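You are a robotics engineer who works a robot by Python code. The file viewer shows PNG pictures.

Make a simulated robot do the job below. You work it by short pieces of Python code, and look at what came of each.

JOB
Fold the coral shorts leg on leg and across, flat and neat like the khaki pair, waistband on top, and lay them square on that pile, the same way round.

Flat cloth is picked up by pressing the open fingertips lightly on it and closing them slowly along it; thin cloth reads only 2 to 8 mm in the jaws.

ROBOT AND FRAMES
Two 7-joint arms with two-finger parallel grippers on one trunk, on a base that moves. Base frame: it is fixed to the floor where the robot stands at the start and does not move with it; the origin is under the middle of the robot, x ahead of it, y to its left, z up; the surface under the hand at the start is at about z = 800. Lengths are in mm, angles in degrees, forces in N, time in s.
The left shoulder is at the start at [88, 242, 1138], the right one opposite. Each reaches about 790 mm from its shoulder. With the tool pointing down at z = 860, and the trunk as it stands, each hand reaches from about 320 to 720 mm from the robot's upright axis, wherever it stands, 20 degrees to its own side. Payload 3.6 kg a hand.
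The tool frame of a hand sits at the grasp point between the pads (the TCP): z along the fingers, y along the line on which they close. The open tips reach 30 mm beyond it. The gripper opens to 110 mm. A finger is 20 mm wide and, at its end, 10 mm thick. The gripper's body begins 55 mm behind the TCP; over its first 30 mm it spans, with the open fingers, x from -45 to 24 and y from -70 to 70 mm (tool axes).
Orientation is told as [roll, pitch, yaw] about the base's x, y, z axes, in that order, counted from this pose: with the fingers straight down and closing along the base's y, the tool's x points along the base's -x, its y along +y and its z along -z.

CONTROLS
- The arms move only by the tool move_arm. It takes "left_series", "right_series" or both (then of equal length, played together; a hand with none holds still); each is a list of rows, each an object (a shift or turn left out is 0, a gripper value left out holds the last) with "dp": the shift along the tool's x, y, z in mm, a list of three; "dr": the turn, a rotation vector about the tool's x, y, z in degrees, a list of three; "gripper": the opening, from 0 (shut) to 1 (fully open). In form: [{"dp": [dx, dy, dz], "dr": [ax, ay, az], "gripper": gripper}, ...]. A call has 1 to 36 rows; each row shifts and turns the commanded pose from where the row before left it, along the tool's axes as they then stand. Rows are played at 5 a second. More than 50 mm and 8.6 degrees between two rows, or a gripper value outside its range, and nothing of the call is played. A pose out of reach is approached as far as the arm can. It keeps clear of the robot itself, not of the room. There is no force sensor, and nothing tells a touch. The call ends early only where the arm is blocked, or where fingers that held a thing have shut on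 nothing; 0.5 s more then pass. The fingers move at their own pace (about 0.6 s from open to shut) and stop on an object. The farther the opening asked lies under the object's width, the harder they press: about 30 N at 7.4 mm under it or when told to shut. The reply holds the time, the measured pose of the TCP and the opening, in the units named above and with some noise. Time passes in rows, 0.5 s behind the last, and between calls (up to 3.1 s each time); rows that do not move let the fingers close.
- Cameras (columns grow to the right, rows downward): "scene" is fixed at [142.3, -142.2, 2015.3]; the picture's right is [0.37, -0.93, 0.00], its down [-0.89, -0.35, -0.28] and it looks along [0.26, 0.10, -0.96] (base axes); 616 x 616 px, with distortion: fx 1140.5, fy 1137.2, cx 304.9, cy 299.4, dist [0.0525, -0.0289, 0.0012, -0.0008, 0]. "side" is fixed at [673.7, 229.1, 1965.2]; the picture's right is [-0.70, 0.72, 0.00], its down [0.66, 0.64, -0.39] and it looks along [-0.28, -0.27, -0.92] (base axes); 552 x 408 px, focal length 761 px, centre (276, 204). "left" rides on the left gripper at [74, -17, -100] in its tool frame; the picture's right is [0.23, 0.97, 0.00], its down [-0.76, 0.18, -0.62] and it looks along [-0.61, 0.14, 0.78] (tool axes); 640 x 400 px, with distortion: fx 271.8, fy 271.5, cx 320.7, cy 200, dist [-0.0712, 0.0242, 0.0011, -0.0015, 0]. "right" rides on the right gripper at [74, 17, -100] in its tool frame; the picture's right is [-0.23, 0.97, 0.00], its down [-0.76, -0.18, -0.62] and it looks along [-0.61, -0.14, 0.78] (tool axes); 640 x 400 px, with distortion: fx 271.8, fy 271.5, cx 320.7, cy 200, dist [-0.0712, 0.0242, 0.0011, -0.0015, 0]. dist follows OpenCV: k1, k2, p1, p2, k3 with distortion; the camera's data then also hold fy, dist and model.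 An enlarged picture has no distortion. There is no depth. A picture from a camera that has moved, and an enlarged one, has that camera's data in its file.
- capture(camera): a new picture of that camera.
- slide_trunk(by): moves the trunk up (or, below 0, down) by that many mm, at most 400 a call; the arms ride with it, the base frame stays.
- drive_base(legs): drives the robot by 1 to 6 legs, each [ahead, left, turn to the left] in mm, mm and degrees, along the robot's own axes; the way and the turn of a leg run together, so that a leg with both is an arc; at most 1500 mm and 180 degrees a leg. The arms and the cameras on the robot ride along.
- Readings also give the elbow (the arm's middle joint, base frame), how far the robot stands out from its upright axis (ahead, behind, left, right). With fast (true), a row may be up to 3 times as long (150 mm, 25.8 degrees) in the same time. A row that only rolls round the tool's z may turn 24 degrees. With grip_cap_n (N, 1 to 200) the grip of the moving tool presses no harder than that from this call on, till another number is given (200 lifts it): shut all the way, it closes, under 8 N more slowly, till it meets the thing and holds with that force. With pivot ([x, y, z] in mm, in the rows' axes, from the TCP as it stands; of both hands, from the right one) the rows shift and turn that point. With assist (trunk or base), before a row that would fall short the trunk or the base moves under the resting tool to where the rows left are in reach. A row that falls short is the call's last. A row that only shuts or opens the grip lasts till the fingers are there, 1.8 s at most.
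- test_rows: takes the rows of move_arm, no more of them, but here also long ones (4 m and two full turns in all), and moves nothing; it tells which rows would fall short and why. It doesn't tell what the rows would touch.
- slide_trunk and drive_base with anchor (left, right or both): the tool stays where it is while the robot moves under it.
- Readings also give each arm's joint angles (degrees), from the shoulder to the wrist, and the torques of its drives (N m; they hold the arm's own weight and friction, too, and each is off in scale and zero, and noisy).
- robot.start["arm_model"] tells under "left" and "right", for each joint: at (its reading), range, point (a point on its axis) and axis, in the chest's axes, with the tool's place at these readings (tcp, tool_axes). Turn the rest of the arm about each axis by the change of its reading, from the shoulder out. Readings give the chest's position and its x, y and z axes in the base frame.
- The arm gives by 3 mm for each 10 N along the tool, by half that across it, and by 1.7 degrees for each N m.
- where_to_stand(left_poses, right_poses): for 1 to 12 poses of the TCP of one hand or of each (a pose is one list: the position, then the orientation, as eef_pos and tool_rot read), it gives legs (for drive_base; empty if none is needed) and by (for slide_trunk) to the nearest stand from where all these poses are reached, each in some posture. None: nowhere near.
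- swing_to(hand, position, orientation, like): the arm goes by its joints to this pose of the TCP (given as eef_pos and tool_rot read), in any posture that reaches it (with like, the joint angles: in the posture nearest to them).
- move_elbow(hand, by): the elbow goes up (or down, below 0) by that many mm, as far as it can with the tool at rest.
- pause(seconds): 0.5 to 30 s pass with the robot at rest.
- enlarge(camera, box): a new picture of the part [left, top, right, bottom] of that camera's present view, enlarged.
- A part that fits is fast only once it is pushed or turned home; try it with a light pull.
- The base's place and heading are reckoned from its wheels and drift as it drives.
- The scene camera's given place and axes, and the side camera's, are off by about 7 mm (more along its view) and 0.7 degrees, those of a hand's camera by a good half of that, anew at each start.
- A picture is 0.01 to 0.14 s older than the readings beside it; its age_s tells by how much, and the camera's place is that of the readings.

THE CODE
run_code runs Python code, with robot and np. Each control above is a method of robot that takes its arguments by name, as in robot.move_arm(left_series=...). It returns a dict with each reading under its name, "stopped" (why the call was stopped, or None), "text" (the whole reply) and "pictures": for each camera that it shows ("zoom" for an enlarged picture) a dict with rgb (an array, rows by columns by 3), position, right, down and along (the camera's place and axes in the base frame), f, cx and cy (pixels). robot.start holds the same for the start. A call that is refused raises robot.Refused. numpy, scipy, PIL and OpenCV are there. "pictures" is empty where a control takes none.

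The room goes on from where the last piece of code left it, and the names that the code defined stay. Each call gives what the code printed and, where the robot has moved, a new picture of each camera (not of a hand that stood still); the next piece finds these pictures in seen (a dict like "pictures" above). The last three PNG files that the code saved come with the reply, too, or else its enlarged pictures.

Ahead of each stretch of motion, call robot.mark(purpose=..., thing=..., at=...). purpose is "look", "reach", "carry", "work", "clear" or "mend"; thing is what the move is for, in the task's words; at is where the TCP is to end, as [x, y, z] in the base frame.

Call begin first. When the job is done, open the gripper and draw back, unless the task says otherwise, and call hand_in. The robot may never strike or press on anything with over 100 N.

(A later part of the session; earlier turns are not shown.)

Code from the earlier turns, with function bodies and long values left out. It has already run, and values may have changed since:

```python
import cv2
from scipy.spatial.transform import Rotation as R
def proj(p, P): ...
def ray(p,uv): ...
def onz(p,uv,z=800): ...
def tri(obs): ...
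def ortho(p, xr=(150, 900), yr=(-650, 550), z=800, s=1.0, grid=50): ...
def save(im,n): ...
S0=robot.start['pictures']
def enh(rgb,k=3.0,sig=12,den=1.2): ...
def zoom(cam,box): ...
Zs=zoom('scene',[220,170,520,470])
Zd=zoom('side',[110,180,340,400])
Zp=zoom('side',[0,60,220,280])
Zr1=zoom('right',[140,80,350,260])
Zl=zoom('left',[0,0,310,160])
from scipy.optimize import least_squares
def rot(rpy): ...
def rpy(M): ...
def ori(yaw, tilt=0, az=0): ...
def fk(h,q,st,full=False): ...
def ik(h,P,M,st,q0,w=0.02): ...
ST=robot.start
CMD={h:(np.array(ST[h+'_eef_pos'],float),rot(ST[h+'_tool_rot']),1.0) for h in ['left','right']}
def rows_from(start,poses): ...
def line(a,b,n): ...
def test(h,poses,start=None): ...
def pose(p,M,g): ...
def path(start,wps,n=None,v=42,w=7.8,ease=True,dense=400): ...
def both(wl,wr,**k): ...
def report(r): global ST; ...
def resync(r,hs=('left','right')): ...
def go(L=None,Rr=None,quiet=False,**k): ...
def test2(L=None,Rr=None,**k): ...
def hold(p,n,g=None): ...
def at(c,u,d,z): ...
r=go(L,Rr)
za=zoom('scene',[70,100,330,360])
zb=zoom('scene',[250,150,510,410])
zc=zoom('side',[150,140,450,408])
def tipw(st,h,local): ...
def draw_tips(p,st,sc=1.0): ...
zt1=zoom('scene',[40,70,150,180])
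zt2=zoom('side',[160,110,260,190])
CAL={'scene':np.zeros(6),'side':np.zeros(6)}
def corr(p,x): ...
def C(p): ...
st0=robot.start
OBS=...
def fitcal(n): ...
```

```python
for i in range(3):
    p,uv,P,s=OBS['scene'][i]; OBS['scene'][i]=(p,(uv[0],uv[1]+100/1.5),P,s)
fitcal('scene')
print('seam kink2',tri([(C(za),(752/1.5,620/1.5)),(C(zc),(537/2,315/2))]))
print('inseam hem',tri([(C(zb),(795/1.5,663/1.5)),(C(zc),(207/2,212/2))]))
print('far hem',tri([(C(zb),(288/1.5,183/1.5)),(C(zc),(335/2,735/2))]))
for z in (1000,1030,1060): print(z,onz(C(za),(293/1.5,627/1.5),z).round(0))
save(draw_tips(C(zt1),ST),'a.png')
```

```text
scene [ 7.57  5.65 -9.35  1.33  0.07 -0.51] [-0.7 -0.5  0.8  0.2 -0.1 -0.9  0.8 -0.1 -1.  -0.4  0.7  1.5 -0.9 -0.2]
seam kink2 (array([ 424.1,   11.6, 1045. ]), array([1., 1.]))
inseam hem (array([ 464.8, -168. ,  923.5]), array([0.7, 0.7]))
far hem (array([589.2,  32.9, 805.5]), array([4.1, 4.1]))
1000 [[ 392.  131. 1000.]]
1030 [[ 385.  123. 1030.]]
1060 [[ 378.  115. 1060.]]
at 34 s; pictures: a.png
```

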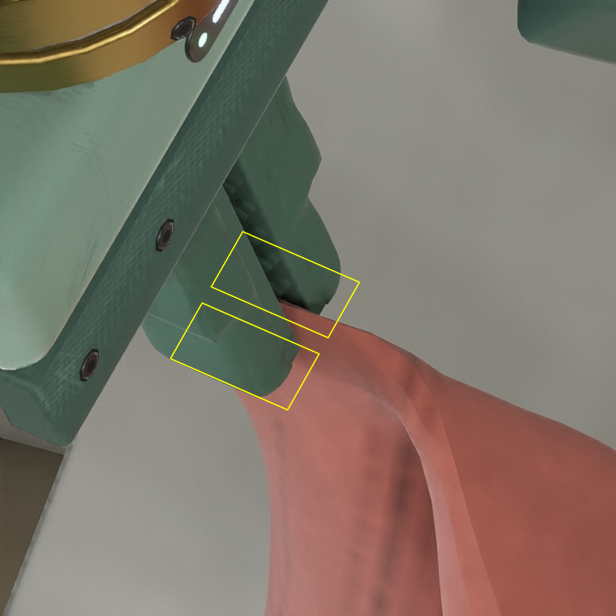

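```python
L,Rr=both([pose([480,245,1150],ori(80),0)],[pose([470,-172,1150],ori(-90),0)],v=14)
t=test2(L,Rr); print(len(L),t)
assert 'every row' in t
robot.mark(purpose='work',thing='coral shorts: spread and let hang',at=[480,245,1480])
r=go(L,Rr)
r=robot.slide_trunk(by=340); report(r); print(r['text'])
```

```text
5 every row is in reach
t 35.8 stopped None
left [480.2, 245.6, 1149.4] [0.0, 0.4, 79.8] grip 2.9 | cmd [ 480.  245. 1150.] [ 0.  0. 80.] q [149.0, 43.1, -119.3, 97.4, 160.9, -112.8, 162.9] tq [12.99, -4.69, 6.08, -3.91, -0.09, -0.08, 0.08]
right [469.4, -172.8, 1149.9] [0.0, -0.3, -90.2] grip 2.5 | cmd [ 470. -172. 1150.] [  0.   0. -90.] q [128.4, 37.6, -89.1, 98.5, -113.2, 131.0, -73.5] tq [14.75, -0.9, 6.53, -2.8, -0.12, 0.01, -0.06]
chest [69.6, 0.2, 1141.7] [3.0, 2.4, 0.0] [-255.0, 508.0]
t 40.7 stopped None
left [480.6, 245.6, 1488.9] [-0.2, 0.1, 79.8] grip 2.9 | cmd [ 480.  245. 1150.] [ 0.  0. 80.] q [134.4, 33.5, -124.4, 80.0, 161.4, -110.1, 150.9] tq [15.32, -3.45, 5.71, -4.88, 0.0, -0.2, 0.06]
right [469.7, -172.2, 1489.6] [-0.1, -0.1, -90.2] grip 2.5 | cmd [ 470. -172. 1150.] [  0.   0. -90.] q [123.7, 29.7, -104.6, 81.3, -103.1, 120.1, -81.1] tq [16.65, -1.21, 6.16, -3.79, -0.17, 0.12, -0.06]
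chest [4.0, 0.2, 1480.6] [3.0, 2.4, 0.0] [-595.0, 168.0]
t: 40.7
left_eef_pos: [480.6, 245.6, 1488.9]
left_tool_rot: [-0.2, 0.1, 79.8]
left_grip_width: 2.9
left_joint angles: [134.4, 33.5, -124.4, 80.0, 161.4, -110.1, 150.9]
left_joint torques: [15.32, -3.45, 5.71, -4.88, 0.0, -0.2, 0.06]
left_elbow: [231.1, 394.1, 1659.1]
right_eef_pos: [469.7, -172.2, 1489.6]
right_tool_rot: [-0.1, -0.1, -90.2]
right_grip_width: 2.5
right_joint angles: [123.7, 29.7, -104.6, 81.3, -103.1, 120.1, -81.1]
right_joint torques: [16.65, -1.21, 6.16, -3.79, -0.17, 0.12, -0.06]
right_elbow: [265.0, -372.1, 1630.8]
trunk travel left (down, up): [-595.0, 168.0]
robot x, y, heading: [3.0, 2.4, 0.0]
stands out: [540.0, 270.0, 470.0, 450.0]
chest position: [4.0, 0.2, 1480.6]
chest axes: [[1.0, 0.0, -0.0086], [0.0, 1.0, -0.0001], [0.0086, 0.0001, 1.0]]
at 41 s; pictures: scene, right, left, side
```

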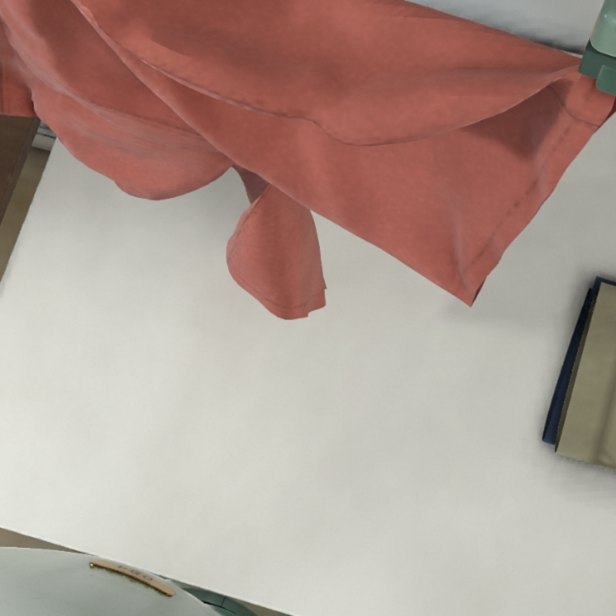

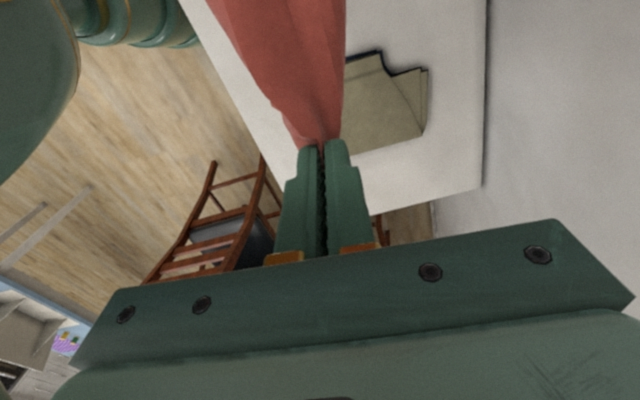

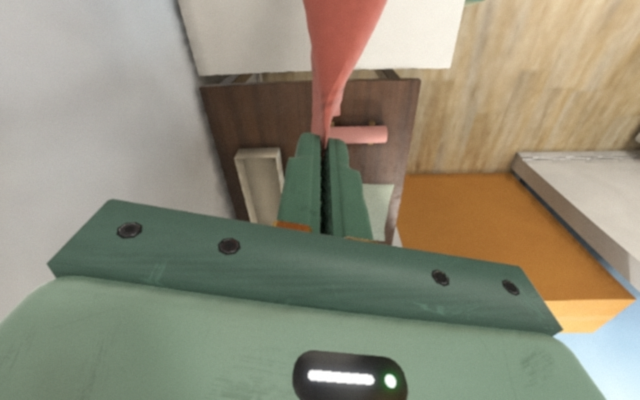

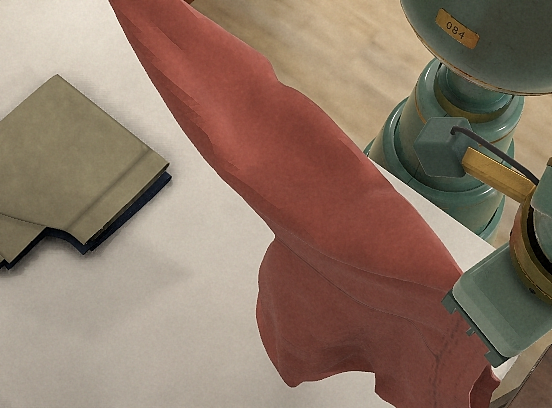

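```python
resync(r)
S4=dict(seen); ST4=ST
za=zoom('scene',[0,0,360,360]); zb=zoom('side',[220,190,510,408]); zc=zoom('right',[120,0,500,300])
save(cv2.resize(enh(za['rgb'],k=1.5,sig=10,den=0.6),None,fx=1.5,fy=1.5),'a.png');save(cv2.resize(enh(zb['rgb'],k=1.5,sig=10,den=0.8),None,fx=1.8,fy=1.8),'b.png');save(ortho(S4['right'],xr=(-400,950),yr=(-1300,0),z=800,s=0.7,grid=100),'c.png')
```

```text
at 46 s; pictures: a.png, b.png, c.png
```

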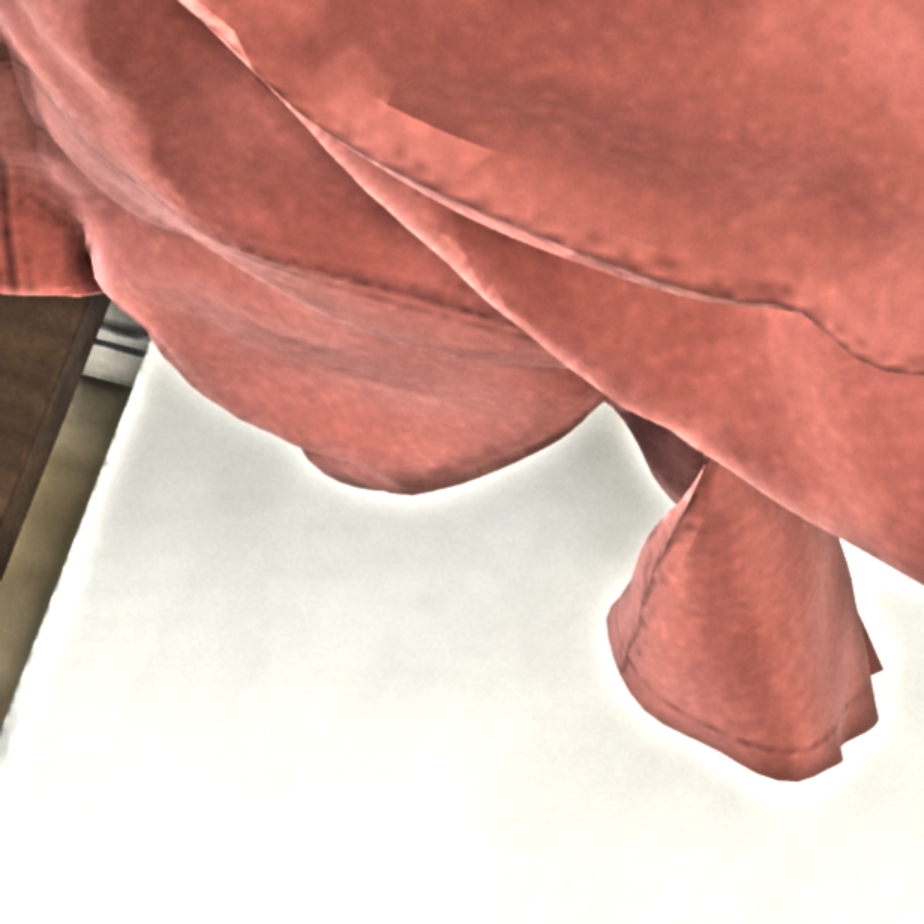

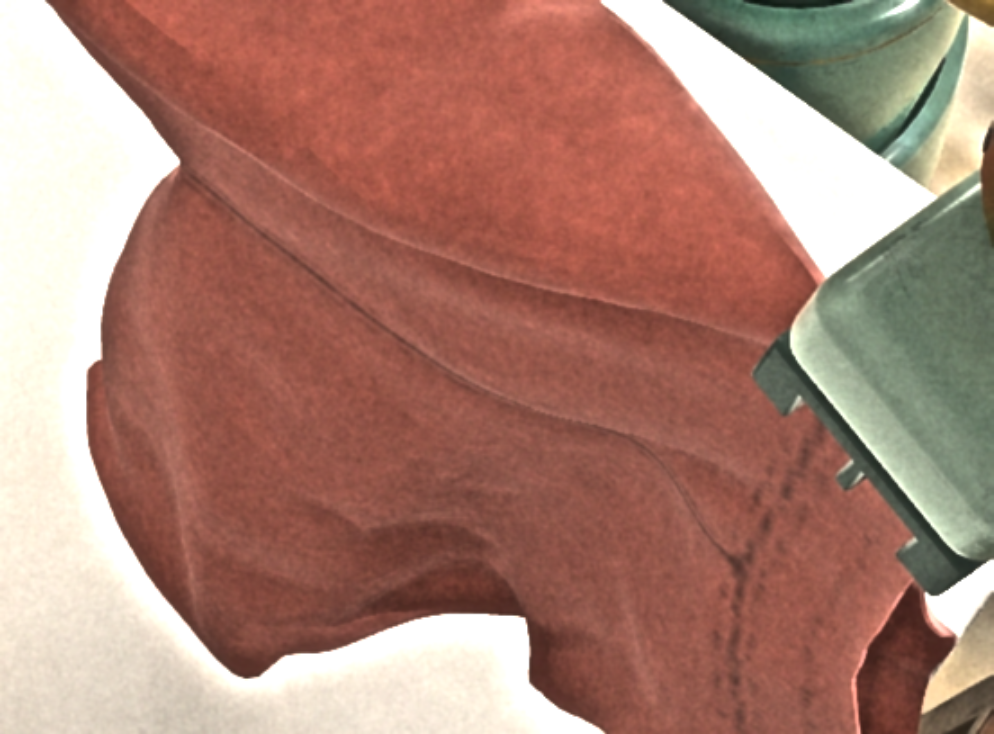

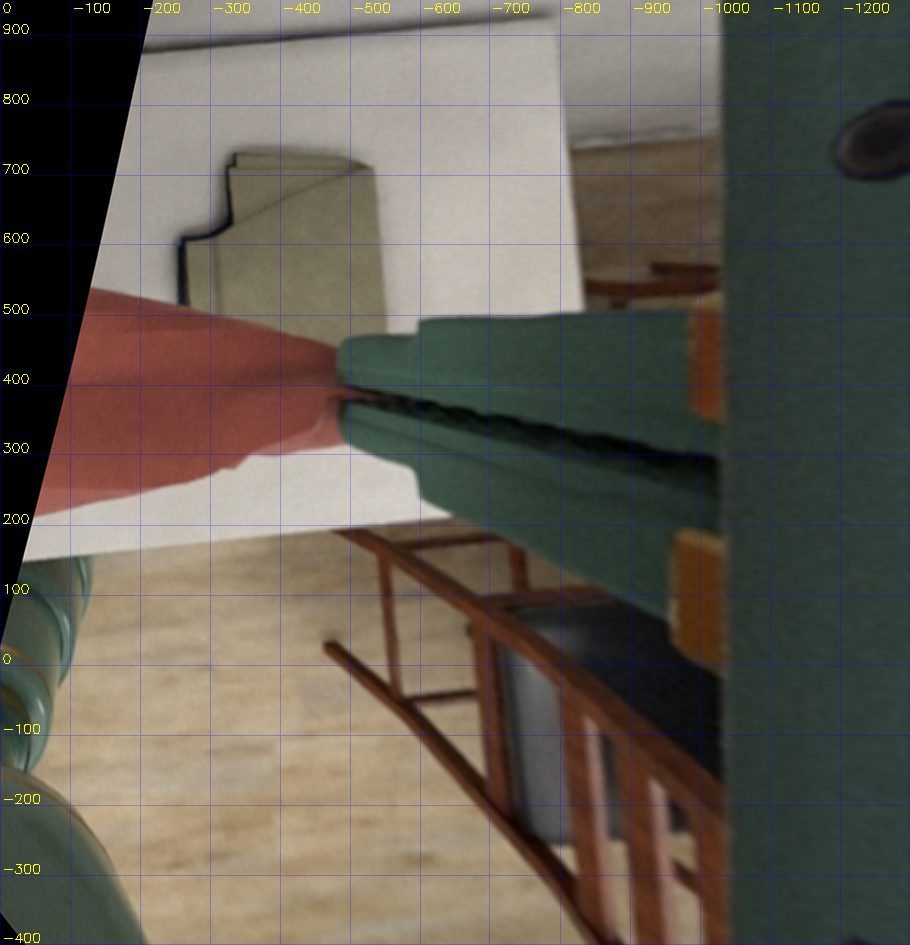

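```python
def onx(p,uv,x):
    d=ray(p,uv); t=(x-p['position'][0])/d[:,0]
    return p['position']+d*t[:,None]
sc=C(S4['scene']); sd=C(S4['side'])
for x in (470,450,430):
    print(x,'seam',onx(sc,[(75,2),(125,52),(220,96),(312,121),(350,144),(400,143),(480,112),(572,68)],x).round(0).tolist())
print('ridge',onx(sc,[(410,0),(500,30),(578,58)],475).round(0).tolist())
print('inseam corner',onx(sc,[(473,305)],475).round(0))
print('low pts',onx(sc,[(243,262),(305,317),(326,290),(160,199),(235,167)],475).round(0).tolist())
print('side crotch',onx(sd,[(274,238),(293,386),(376,388),(258,310)],480).round(0).tolist())
z1=zoom('scene',[200,150,360,330]); z2=zoom('scene',[300,0,616,316])
im=S4['side']['rgb'].copy()
for uv,col in [((243,262),(255,255,0)),((305,317),(0,255,0)),((326,290),(0,255,255)),((160,199),(255,0,255))]:
    pts=np.array([onz(sc,uv,z)[0] for z in range(850,1300,25)])
    for k,q in enumerate(proj(sd,pts)): cv2.circle(im,(int(q[0]),int(q[1])),2 if k%4==2 else 1,col,-1)
save(cv2.resize(im,None,fx=2,fy=2),'a.png'); save(z1['rgb'],'b.png'); save(z2['rgb'],'c.png')
```

```text
470 seam [[470.0, 165.0, 1336.0], [470.0, 139.0, 1286.0], [470.0, 68.0, 1267.0], [470.0, -2.0, 1277.0], [470.0, -31.0, 1260.0], [470.0, -67.0, 1290.0], [470.0, -113.0, 1371.0], [470.0, -154.0, 1452.0]]
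450 seam [[450.0, 146.0, 1378.0], [450.0, 121.0, 1331.0], [450.0, 56.0, 1313.0], [450.0, -11.0, 1323.0], [450.0, -37.0, 1307.0], [450.0, -71.0, 1334.0], [450.0, -115.0, 1410.0], [450.0, -153.0, 1487.0]]
430 seam [[430.0, 127.0, 1420.0], [430.0, 104.0, 1376.0], [430.0, 43.0, 1359.0], [430.0, -19.0, 1368.0], [430.0, -44.0, 1354.0], [430.0, -75.0, 1379.0], [430.0, -116.0, 1450.0], [430.0, -152.0, 1522.0]]
ridge [[475.0, -60.0, 1460.0], [475.0, -111.0, 1458.0], [475.0, -155.0, 1455.0]]
inseam corner [[ 475. -155.  985.]]
low pts [[475.0, 85.0, 859.0], [475.0, 18.0, 726.0], [475.0, -9.0, 865.0], [475.0, 163.0, 971.0], [475.0, 71.0, 1125.0]]
side crotch [[480.0, 28.0, 1205.0], [480.0, 77.0, 474.0], [480.0, 205.0, 1004.0], [480.0, -8.0, 815.0]]
at 48 s; pictures: a.png, b.png, c.png
```

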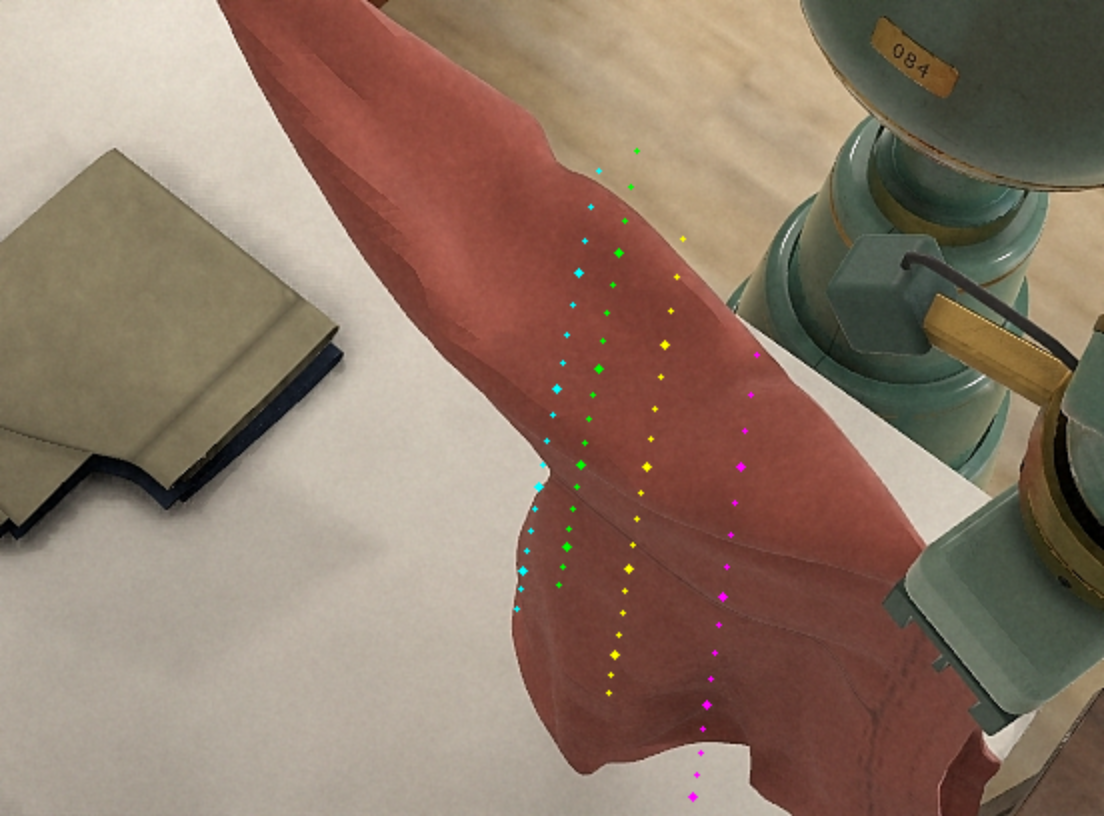

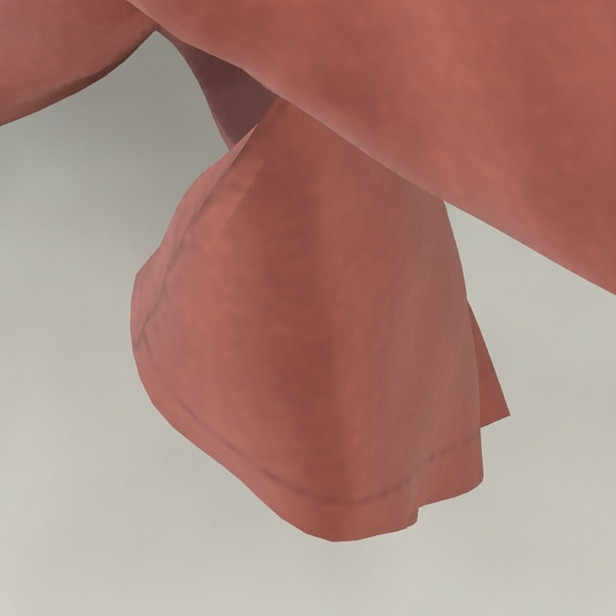

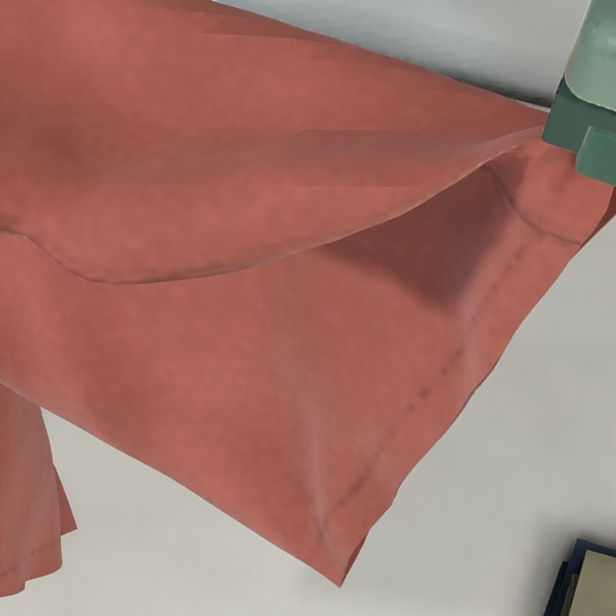

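```python
wl=[pose([335,150,1450],ori(62),0),pose([312,200,1340],ori(62),0),pose([310,252,1235],ori(66),0),pose([420,258,1120],ori(72),0)]
wr=[pose([295,-268,1450],ori(-90),0),pose([295,-219,1340],ori(-90),0),pose([315,-167,1235],ori(-90),0),pose([450,-160,1120],ori(-88),0)]
L,Rr=both(wl,wr,v=24)
print(len(L),test2(L,Rr))
print([round(float(np.linalg.norm(a[0]-b[0]))) for a,b in zip(L,Rr)])
```

```text
Traceback (most recent call last):
  File "code26", line 5, in <module>
    print(len(L),test2(L,Rr))
                 ~~~~~^^^^^^
  File "code9", line 53, in test2
    return robot.test_rows(**a,**k)['text']
           ~~~~~~~~~~~~~~~^^^^^^^^^
Refused: the rows must be a list of 1 to 36 entries
at 48 s; pictures: none, as the robot has not moved
```

```python
L,Rr=both(wl,wr,v=28,n=26)
print(len(L),test2(L,Rr))
print([round(float(np.linalg.norm(a[0]-b[0]))) for a,b in zip(L,Rr)])
print([round(float(np.linalg.norm(x['dp']))) for x in rows_from(CMD['right'],Rr)], len(path(CMD['left'],wl,v=28)), len(path(CMD['right'],wr,v=28)))
```

```text
26 every row is in reach
[418, 418, 418, 418, 418, 418, 419, 419, 421, 422, 422, 421, 420, 419, 418, 417, 417, 418, 419, 419, 419, 419, 419, 419, 419, 419]
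[16, 36, 37, 33, 28, 23, 18, 12, 9, 17, 26, 30, 30, 26, 27, 27, 26, 23, 21, 22, 24, 26, 27, 29, 26, 12] 26 31
at 48 s; pictures: scene, side
```

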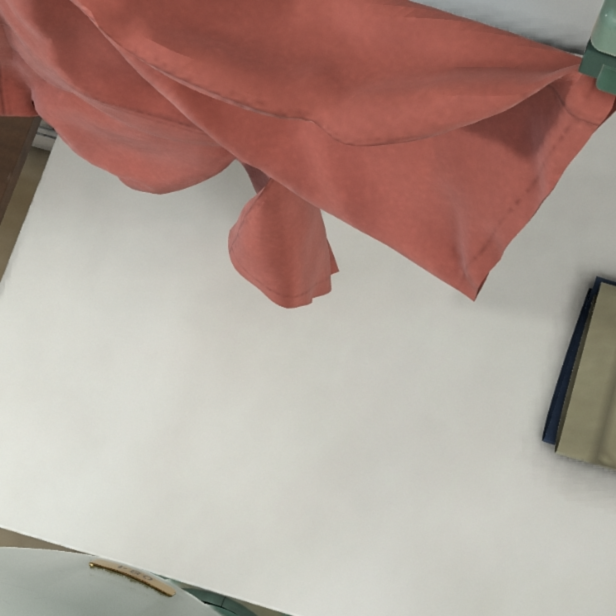

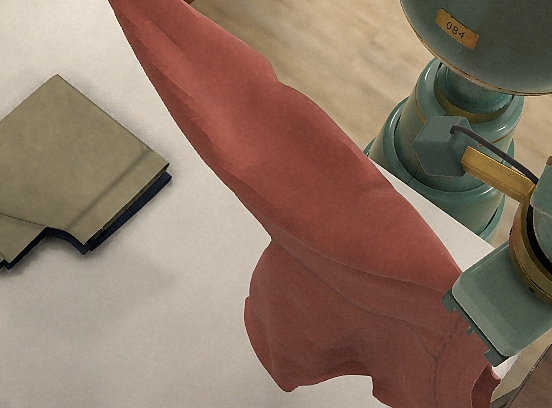

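```python
wl=[pose([345,155,1465],ori(62),0),pose([312,185,1370],ori(62),0)]
wr=[pose([305,-262,1465],ori(-90),0),pose([290,-233,1370],ori(-90),0)]
L,Rr=both(wl,wr,n=16)
t=test2(L,Rr); print(len(L),t); assert 'every row' in t
robot.mark(purpose='work',thing='coral shorts: lay out flat',at=[660,258,836])
r=go(L,Rr)
```

```text
16 every row is in reach
t 51.5 stopped None
left [311.0, 184.9, 1370.8] [0.0, 0.1, 62.3] grip 2.9 | cmd [ 312.  185. 1370.] [ 0.  0. 62.] q [134.7, 44.8, -122.5, 130.8, 139.5, -86.0, 160.6] tq [10.16, -2.67, 5.36, -3.79, -0.07, -0.16, -0.07]
right [289.7, -233.2, 1370.2] [0.1, 0.2, -90.0] grip 2.5 | cmd [ 290. -233. 1370.] [  0.   0. -90.] q [118.1, 61.4, -102.2, 136.4, -106.8, 107.9, -51.0] tq [9.25, -3.15, 5.99, -2.32, -0.09, -0.03, -0.01]
chest [3.5, 0.1, 1480.6] [3.0, 2.4, 0.0] [-595.0, 168.0]
at 52 s; pictures: scene, right, left, side
```

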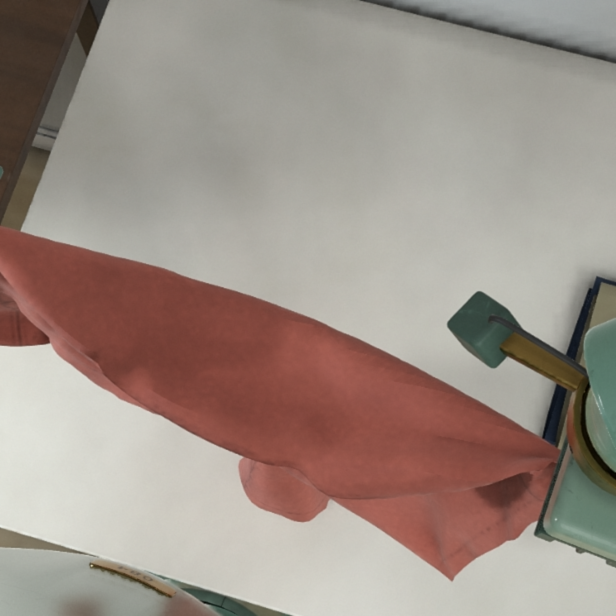

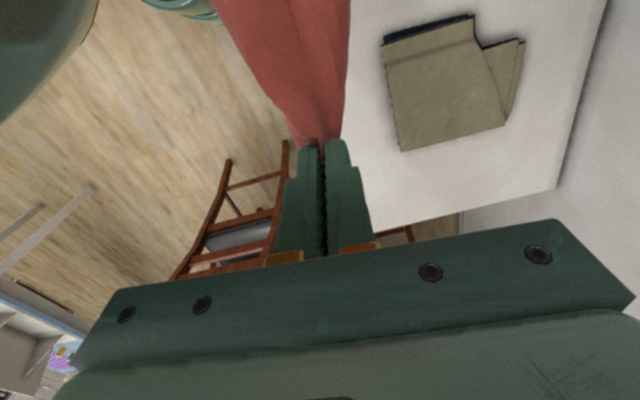

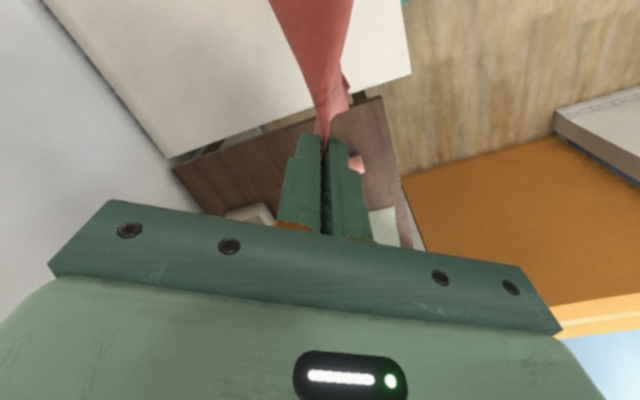

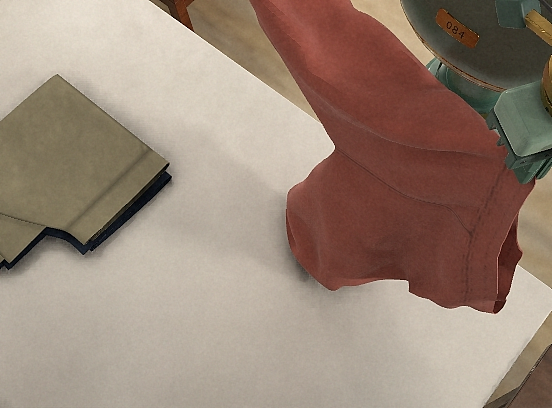

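```python
S5=dict(seen)
zb=zoom('side',[260,110,552,330]); za=zoom('scene',[200,420,380,560])
save(cv2.resize(enh(zb['rgb'],k=1.5,sig=10,den=0.8),None,fx=1.8,fy=1.8),'a.png'); save(za['rgb'],'b.png')
sd=C(S5['side']); sc=C(S5['scene'])
print(onz(sd,[(305,275),(333,290),(290,215)],805).round(0).tolist(), onx(sd,[(335,148),(472,232),(497,312),(409,293)],305).round(0).tolist())
for z in (820,880,940): print(z,onz(sc,[(245,462),(300,520),(327,500)],z).round(0).tolist())
```

```text
[[386.0, 3.0, 805.0], [373.0, 51.0, 805.0], [329.0, -86.0, 805.0]] [[305.0, -34.0, 1084.0], [305.0, 170.0, 1156.0], [305.0, 252.0, 1021.0], [305.0, 143.0, 843.0]]
820 [[283.0, 9.0, 820.0], [247.0, -66.0, 820.0], [276.0, -85.0, 820.0]]
880 [[276.0, 2.0, 880.0], [242.0, -69.0, 880.0], [270.0, -87.0, 880.0]]
940 [[269.0, -6.0, 940.0], [237.0, -73.0, 940.0], [263.0, -90.0, 940.0]]
at 56 s; pictures: a.png, b.png
```

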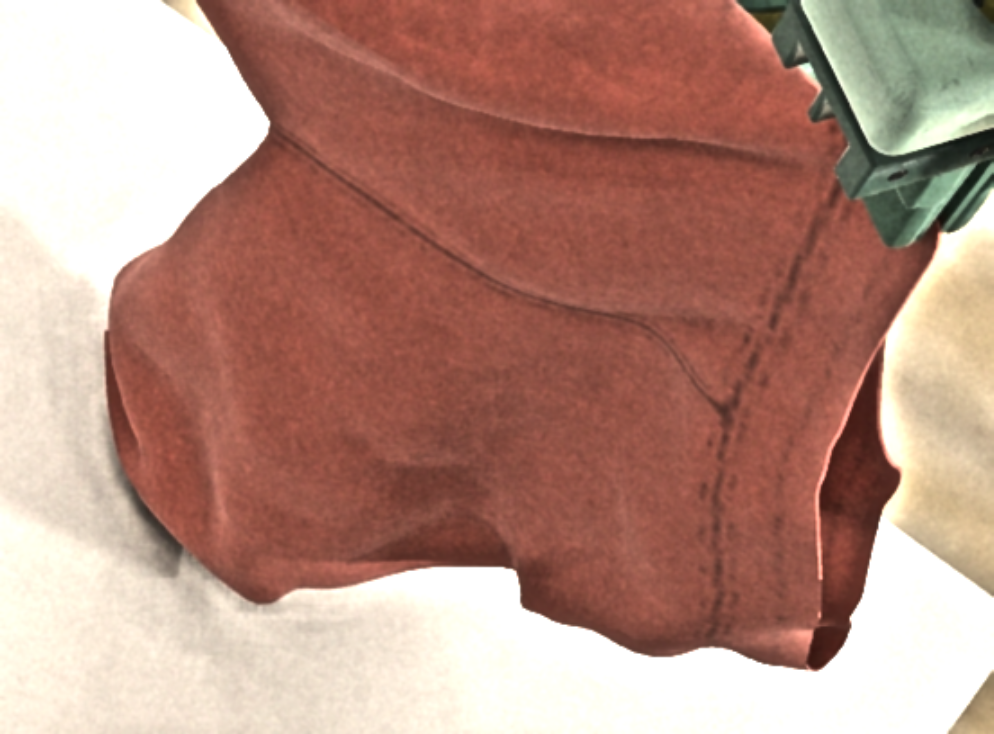

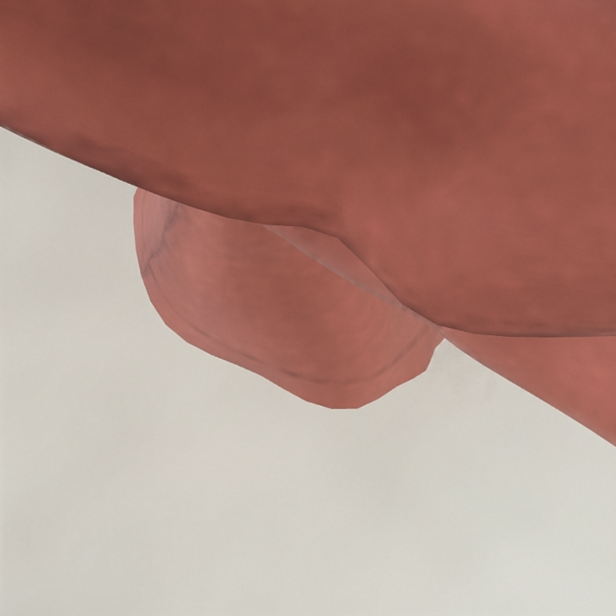

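```python
L,Rr=both([pose([312,185,1400],ori(62),0)],[pose([290,-233,1400],ori(-90),0)],n=2)
r=go(L,Rr)
r=robot.drive_base(legs=[[-125,-180,0]]); report(r); print(r['text']); resync(r)
```

```text
t 57.6 stopped None
left [311.1, 185.0, 1401.4] [-0.1, 0.0, 62.3] grip 2.9 | cmd [ 312.  185. 1400.] [ 0.  0. 62.] q [138.9, 44.7, -121.3, 128.6, 146.3, -89.9, 159.4] tq [9.68, -3.62, 5.21, -4.06, -0.1, -0.09, 0.02]
right [289.4, -233.7, 1400.2] [0.1, 0.2, -90.0] grip 2.5 | cmd [ 290. -233. 1400.] [  0.   0. -90.] q [121.8, 60.9, -100.0, 134.3, -103.8, 112.2, -54.2] tq [9.67, -4.33, 5.55, -3.27, -0.15, 0.05, 0.02]
chest [3.2, 0.1, 1480.7] [3.0, 2.4, 0.0] [-595.0, 168.0]
t 60.5 stopped None
left [183.4, 3.6, 1401.2] [-0.1, 0.0, 62.1] grip 2.9 | cmd [ 312.  185. 1400.] [ 0.  0. 62.] q [138.9, 44.6, -121.4, 128.6, 146.2, -89.8, 159.5] tq [10.42, -3.56, 5.37, -3.72, -0.08, -0.13, 0.03]
right [160.8, -415.3, 1399.9] [0.2, 0.2, -90.2] grip 2.5 | cmd [ 290. -233. 1400.] [  0.   0. -90.] q [121.8, 60.9, -100.1, 134.3, -103.8, 112.2, -54.2] tq [9.62, -3.25, 5.78, -2.92, -0.11, -0.01, 0.0]
chest [-125.0, -180.7, 1480.8] [-128.4, -177.8, -0.2] [-594.0, 169.0]
t: 60.5
left_eef_pos: [183.4, 3.6, 1401.2]
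left_tool_rot: [-0.1, 0.0, 62.1]
left_grip_width: 2.9
left_joint angles: [138.9, 44.6, -121.4, 128.6, 146.2, -89.8, 159.5]
left_joint torques: [10.42, -3.56, 5.37, -3.72, -0.08, -0.13, 0.03]
left_elbow: [67.0, 263.1, 1649.8]
right_eef_pos: [160.8, -415.3, 1399.9]
right_tool_rot: [0.2, 0.2, -90.2]
right_grip_width: 2.5
right_joint angles: [121.8, 60.9, -100.1, 134.3, -103.8, 112.2, -54.2]
right_joint torques: [9.62, -3.25, 5.78, -2.92, -0.11, -0.01, 0.0]
right_elbow: [47.1, -680.9, 1567.9]
trunk travel left (down, up): [-594.0, 169.0]
robot x, y, heading: [-128.4, -177.8, -0.2]
stands out: [370.0, 310.0, 520.0, 570.0]
chest position: [-125.0, -180.7, 1480.8]
chest axes: [[1.0, -0.0031, -0.0077], [0.0031, 1.0, 0.0005], [0.0077, -0.0005, 1.0]]
at 61 s; pictures: scene, right, left, side
```

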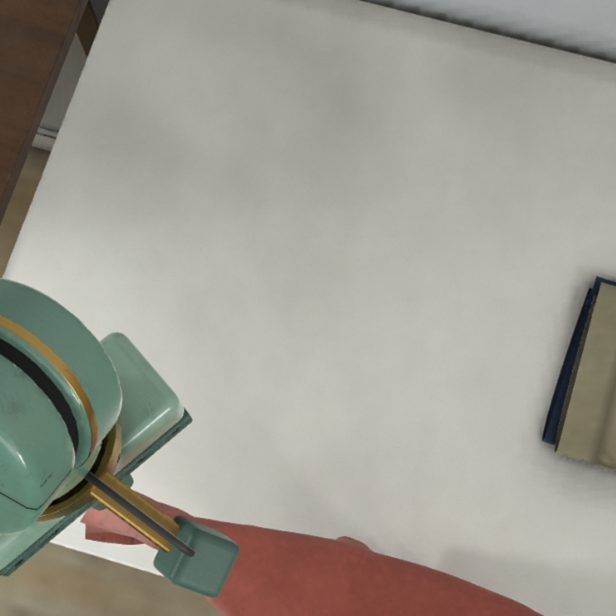

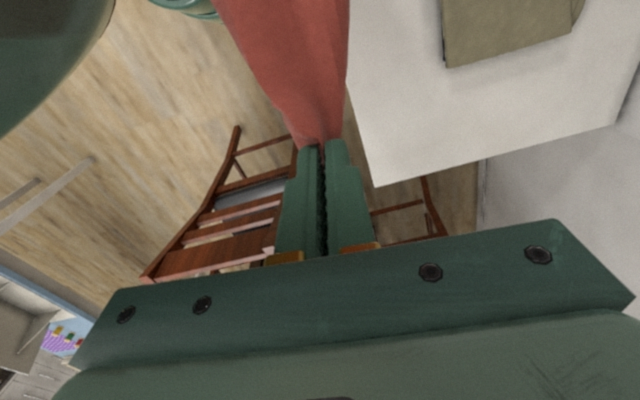

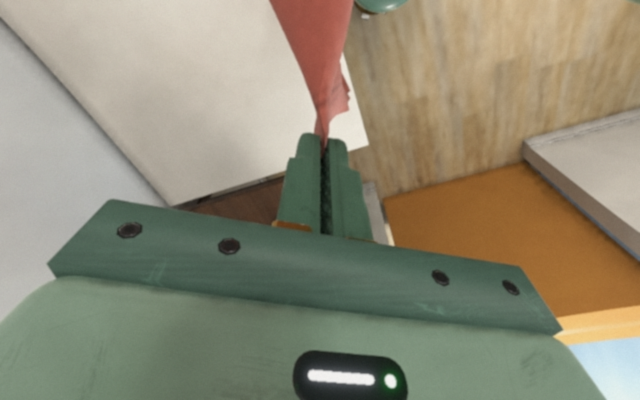

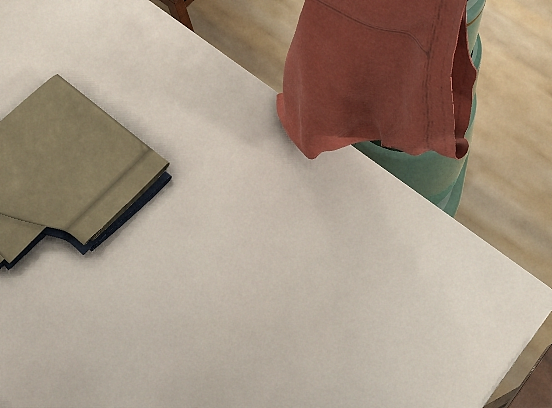

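```python
wl=[pose([187,9,1362],ori(62),0),pose([232,120,1275],ori(66),0),pose([295,232,1190],ori(72),0),pose([345,250,1140],ori(76),0)]
wr=[pose([165,-410,1362],ori(-90),0),pose([230,-299,1275],ori(-90),0),pose([315,-186,1190],ori(-88),0),pose([382,-167,1140],ori(-86),0)]
L,Rr=both(wl,wr,n=20)
t=test2(L,Rr); print(len(L),t); print([round(float(np.linalg.norm(a[0]-b[0]))) for a,b in zip(L,Rr)]); assert 'every row' in t
r=go(L,Rr)
```

```text
20 every row is in reach
[419, 419, 418, 416, 415, 414, 413, 413, 414, 413, 413, 413, 413, 414, 415, 416, 417, 418, 418, 419]
t 69.5 stopped None
left [345.5, 249.8, 1139.2] [0.2, 0.3, 76.1] grip 2.9 | cmd [ 345.  250. 1140.] [ 0.  0. 76.] q [90.8, 55.0, -120.9, 75.4, 118.8, -71.4, 114.0] tq [14.68, 0.09, 5.69, -2.01, -0.17, 0.06, 0.12]
right [381.3, -165.5, 1139.1] [0.0, -0.2, -86.1] grip 2.5 | cmd [ 382. -167. 1140.] [  0.   0. -86.] q [80.5, -4.5, -106.7, 48.9, -111.8, 85.1, -64.4] tq [18.56, -0.81, 4.95, -1.56, -0.19, -0.09, 0.03]
chest [-123.9, -180.0, 1480.9] [-128.4, -177.8, -0.2] [-594.0, 169.0]
at 70 s; pictures: scene, right, left, side
```

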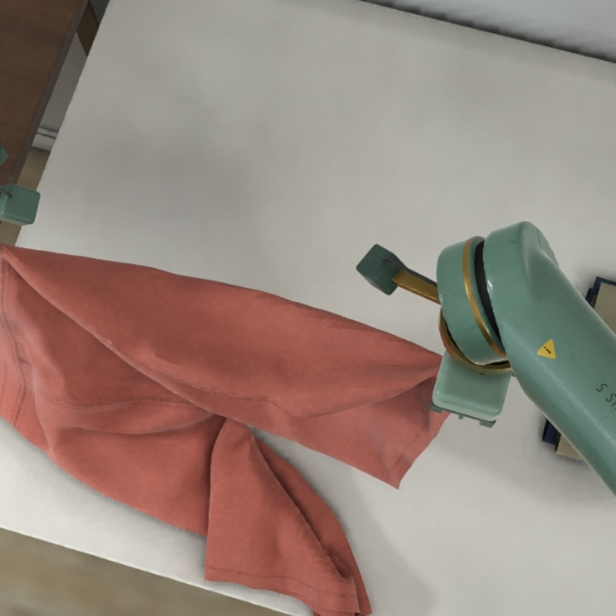

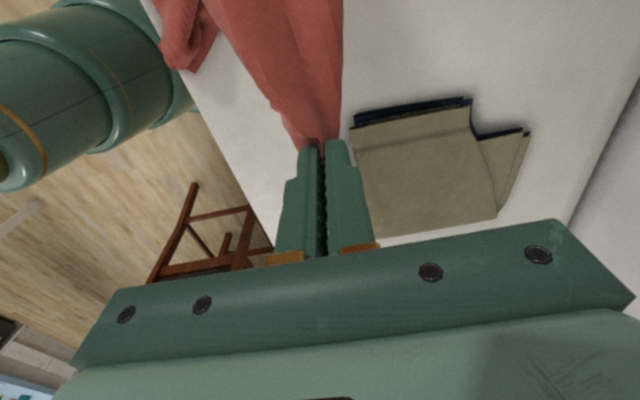

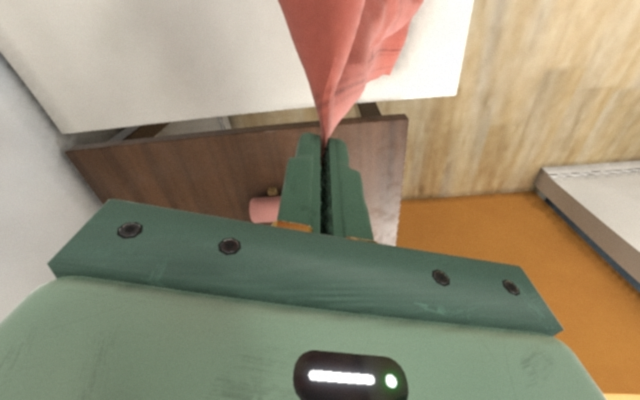

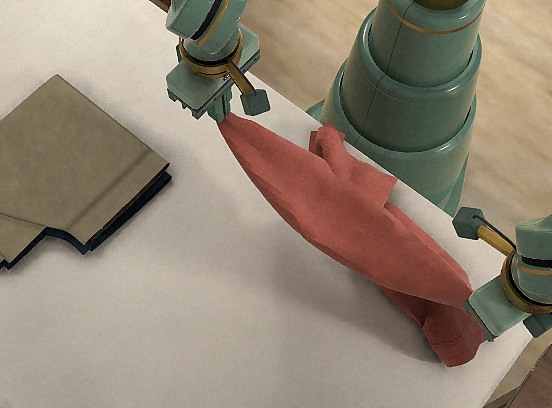

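```python
r=robot.drive_base(legs=[[127,215,0]],anchor='both'); report(r); print(r['text'][-600:])
r=robot.slide_trunk(by=-340,anchor='both'); report(r); print(r['text'][-600:]); resync(r)
```

```text
t 76.8 stopped None
left [346.4, 247.8, 1139.7] [-0.1, 0.0, 75.8] grip 2.9 | cmd [ 345.  250. 1140.] [ 0.  0. 76.] q [96.4, 44.7, -128.5, 119.0, 94.6, -68.3, 171.8] tq [12.27, -0.36, 5.65, -0.07, -0.07, 0.01, 0.03]
right [382.4, -169.1, 1139.7] [-0.3, -0.1, -86.3] grip 2.5 | cmd [ 382. -167. 1140.] [  0.   0. -86.] q [86.9, 42.8, -114.5, 109.8, -124.2, 78.0, -45.9] tq [13.9, -0.65, 6.01, -0.25, -0.15, 0.06, 0.03]
chest [3.9, 32.9, 1481.0] [2.8, 34.9, -0.4] [-594.0, 169.0]
es: [12.27, -0.36, 5.65, -0.07, -0.07, 0.01, 0.03]
left_elbow: [265.0, 475.9, 1487.9]
right_eef_pos: [382.4, -169.1, 1139.7]
right_tool_rot: [-0.3, -0.1, -86.3]
right_grip_width: 2.5
right_joint angles: [86.9, 42.8, -114.5, 109.8, -124.2, 78.0, -45.9]
right_joint torques: [13.9, -0.65, 6.01, -0.25, -0.15, 0.06, 0.03]
right_elbow: [267.1, -402.9, 1454.0]
trunk travel left (down, up): [-594.0, 169.0]
robot x, y, heading: [2.8, 34.9, -0.4]
stands out: [440.0, 290.0, 520.0, 510.0]
chest position: [3.9, 32.9, 1481.0]
chest axes: [[1.0, -0.006, -0.0079], [0.006, 1.0, -0.0002], [0.0079, 0.0002, 1.0]]
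t 82.2 stopped None
left [346.3, 247.7, 1140.1] [-0.1, 0.0, 76.0] grip 2.9 | cmd [ 345.  250. 1140.] [ 0.  0. 76.] q [155.1, 51.3, -122.2, 129.6, 155.0, -98.8, 172.6] tq [8.3, -5.16, 4.99, -4.23, -0.13, 0.03, 0.08]
right [382.9, -169.3, 1140.4] [-0.2, -0.2, -86.4] grip 2.5 | cmd [ 382. -167. 1140.] [  0.   0. -86.] q [131.2, 49.7, -98.3, 121.1, -101.5, 115.1, -61.4] tq [10.94, -2.24, 5.81, -3.24, -0.17, -0.06, 0.04]
chest [55.1, 32.3, 1185.1] [2.8, 34.9, -0.4] [-296.0, 467.0]
01.1, 1352.9]
left hand out of reach, approached as far as the arm can: row 1
right_eef_pos: [382.9, -169.3, 1140.4]
right_tool_rot: [-0.2, -0.2, -86.4]
right_grip_width: 2.5
right_joint angles: [131.2, 49.7, -98.3, 121.1, -101.5, 115.1, -61.4]
right_joint torques: [10.94, -2.24, 5.81, -3.24, -0.17, -0.06, 0.04]
right_elbow: [261.9, -430.1, 1299.0]
trunk travel left (down, up): [-296.0, 467.0]
robot x, y, heading: [2.8, 34.9, -0.4]
stands out: [440.0, 290.0, 540.0, 530.0]
chest position: [55.1, 32.3, 1185.1]
chest axes: [[0.9888, -0.0059, -0.1492], [0.006, 1.0, 0.0], [0.1492, -0.0009, 0.9888]]
at 82 s; pictures: scene, right, side
```

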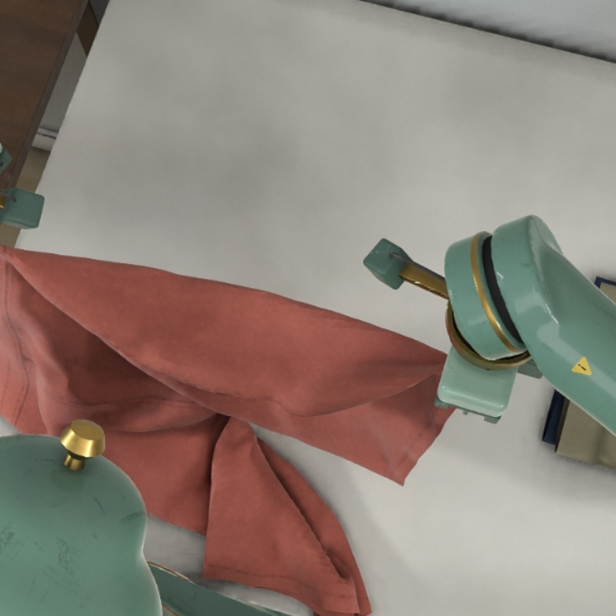

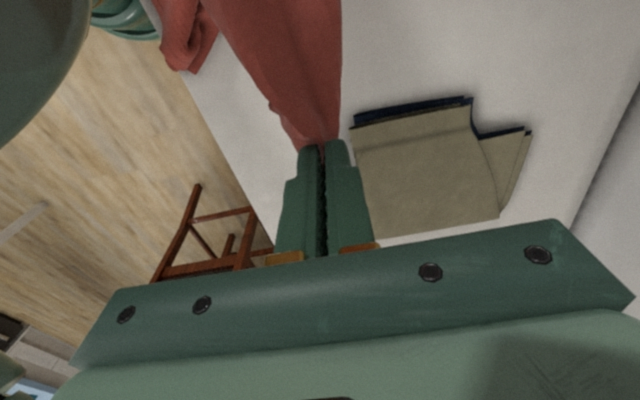

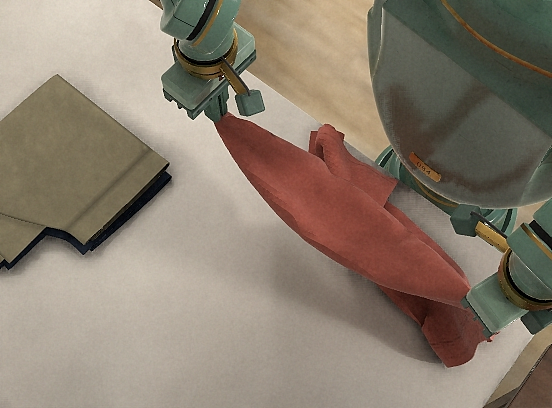

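```python
wl=[pose([440,250,1060],ori(72),0),pose([560,254,945],ori(80,3,0),0),pose([645,256,875],ori(86,8,0),0),pose([668,256,848],ori(86,10,0),0)]
wr=[pose([485,-166,1060],ori(-86,4,0),0),pose([612,-161,945],ori(-85,12,0),0),pose([698,-159,875],ori(-84,21,0),0),pose([718,-159,848],ori(-84,24,0),0)]
L,Rr=both(wl,wr,n=20)
t=test2(L,Rr); print(len(L),t); print([round(float(np.linalg.norm(a[0]-b[0]))) for a,b in zip(L,Rr)]); assert 'every row' in t
r=go(L,Rr)
```

```text
20 every row is in reach
[419, 419, 418, 418, 418, 418, 418, 418, 418, 418, 418, 418, 418, 418, 418, 418, 418, 418, 418, 418]
t 87.6 stopped None
left [668.0, 255.1, 847.4] [-9.8, -0.9, 85.8] grip 2.9 | cmd [668. 256. 848.] [-10.   -0.7  86.1] q [92.6, 17.6, -115.1, 43.9, 120.0, -68.8, 131.5] tq [19.36, 0.06, 3.93, -2.8, -0.16, 0.25, 0.09]
right [717.6, -158.5, 846.8] [23.7, -2.6, -84.5] grip 2.5 | cmd [ 718. -159.  848.] [ 23.9  -2.4 -84.5] q [85.3, 10.2, -99.4, 32.8, -115.2, 59.8, -83.4] tq [20.56, 0.51, 3.55, -0.83, -0.3, -0.28, 0.04]
chest [55.5, 32.3, 1185.0] [2.8, 34.9, -0.4] [-296.0, 467.0]
at 88 s; pictures: scene, right, left, side
```

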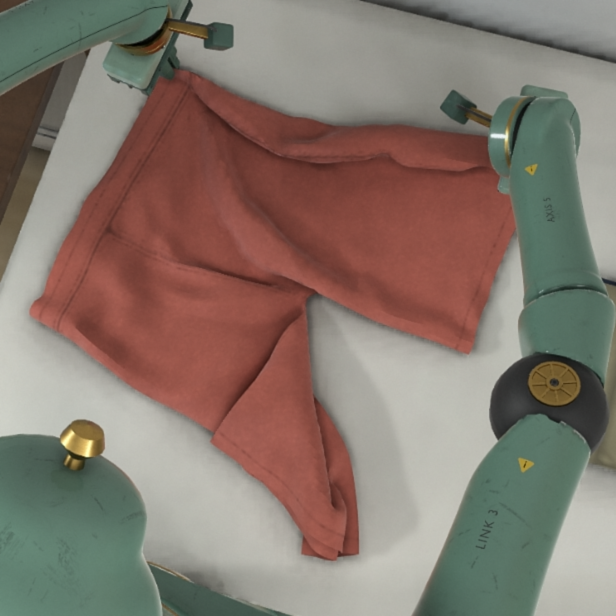

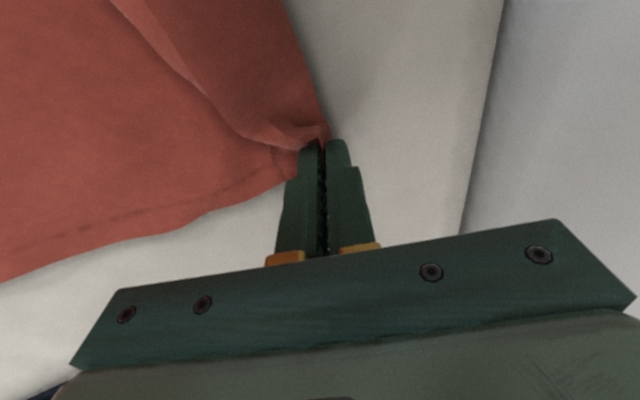

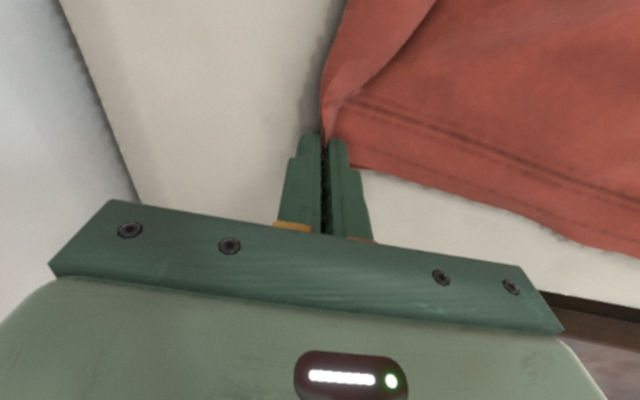

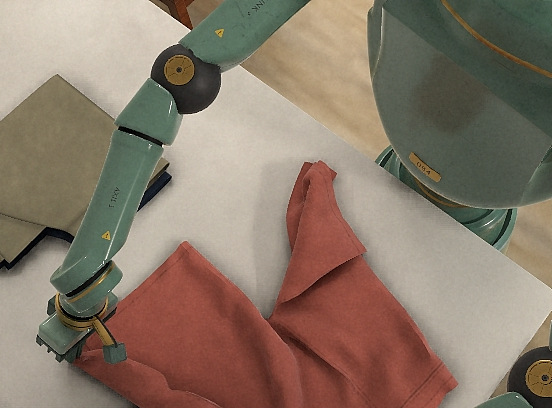

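```python
S6=dict(seen)
za=zoom('scene',[0,20,580,600]); 
save(ortho(C(za),xr=(150,850),yr=(-300,380),z=805,s=1.6,grid=50),'a.png')
zb=zoom('side',[250,140,400,320]); save(cv2.resize(zb['rgb'],None,fx=2,fy=2),'b.png')
zc=zoom('scene',[190,370,400,580]); save(cv2.resize(zc['rgb'],None,fx=1.4,fy=1.4),'c.png')
```

```text
at 88 s; pictures: a.png, b.png, c.png
```

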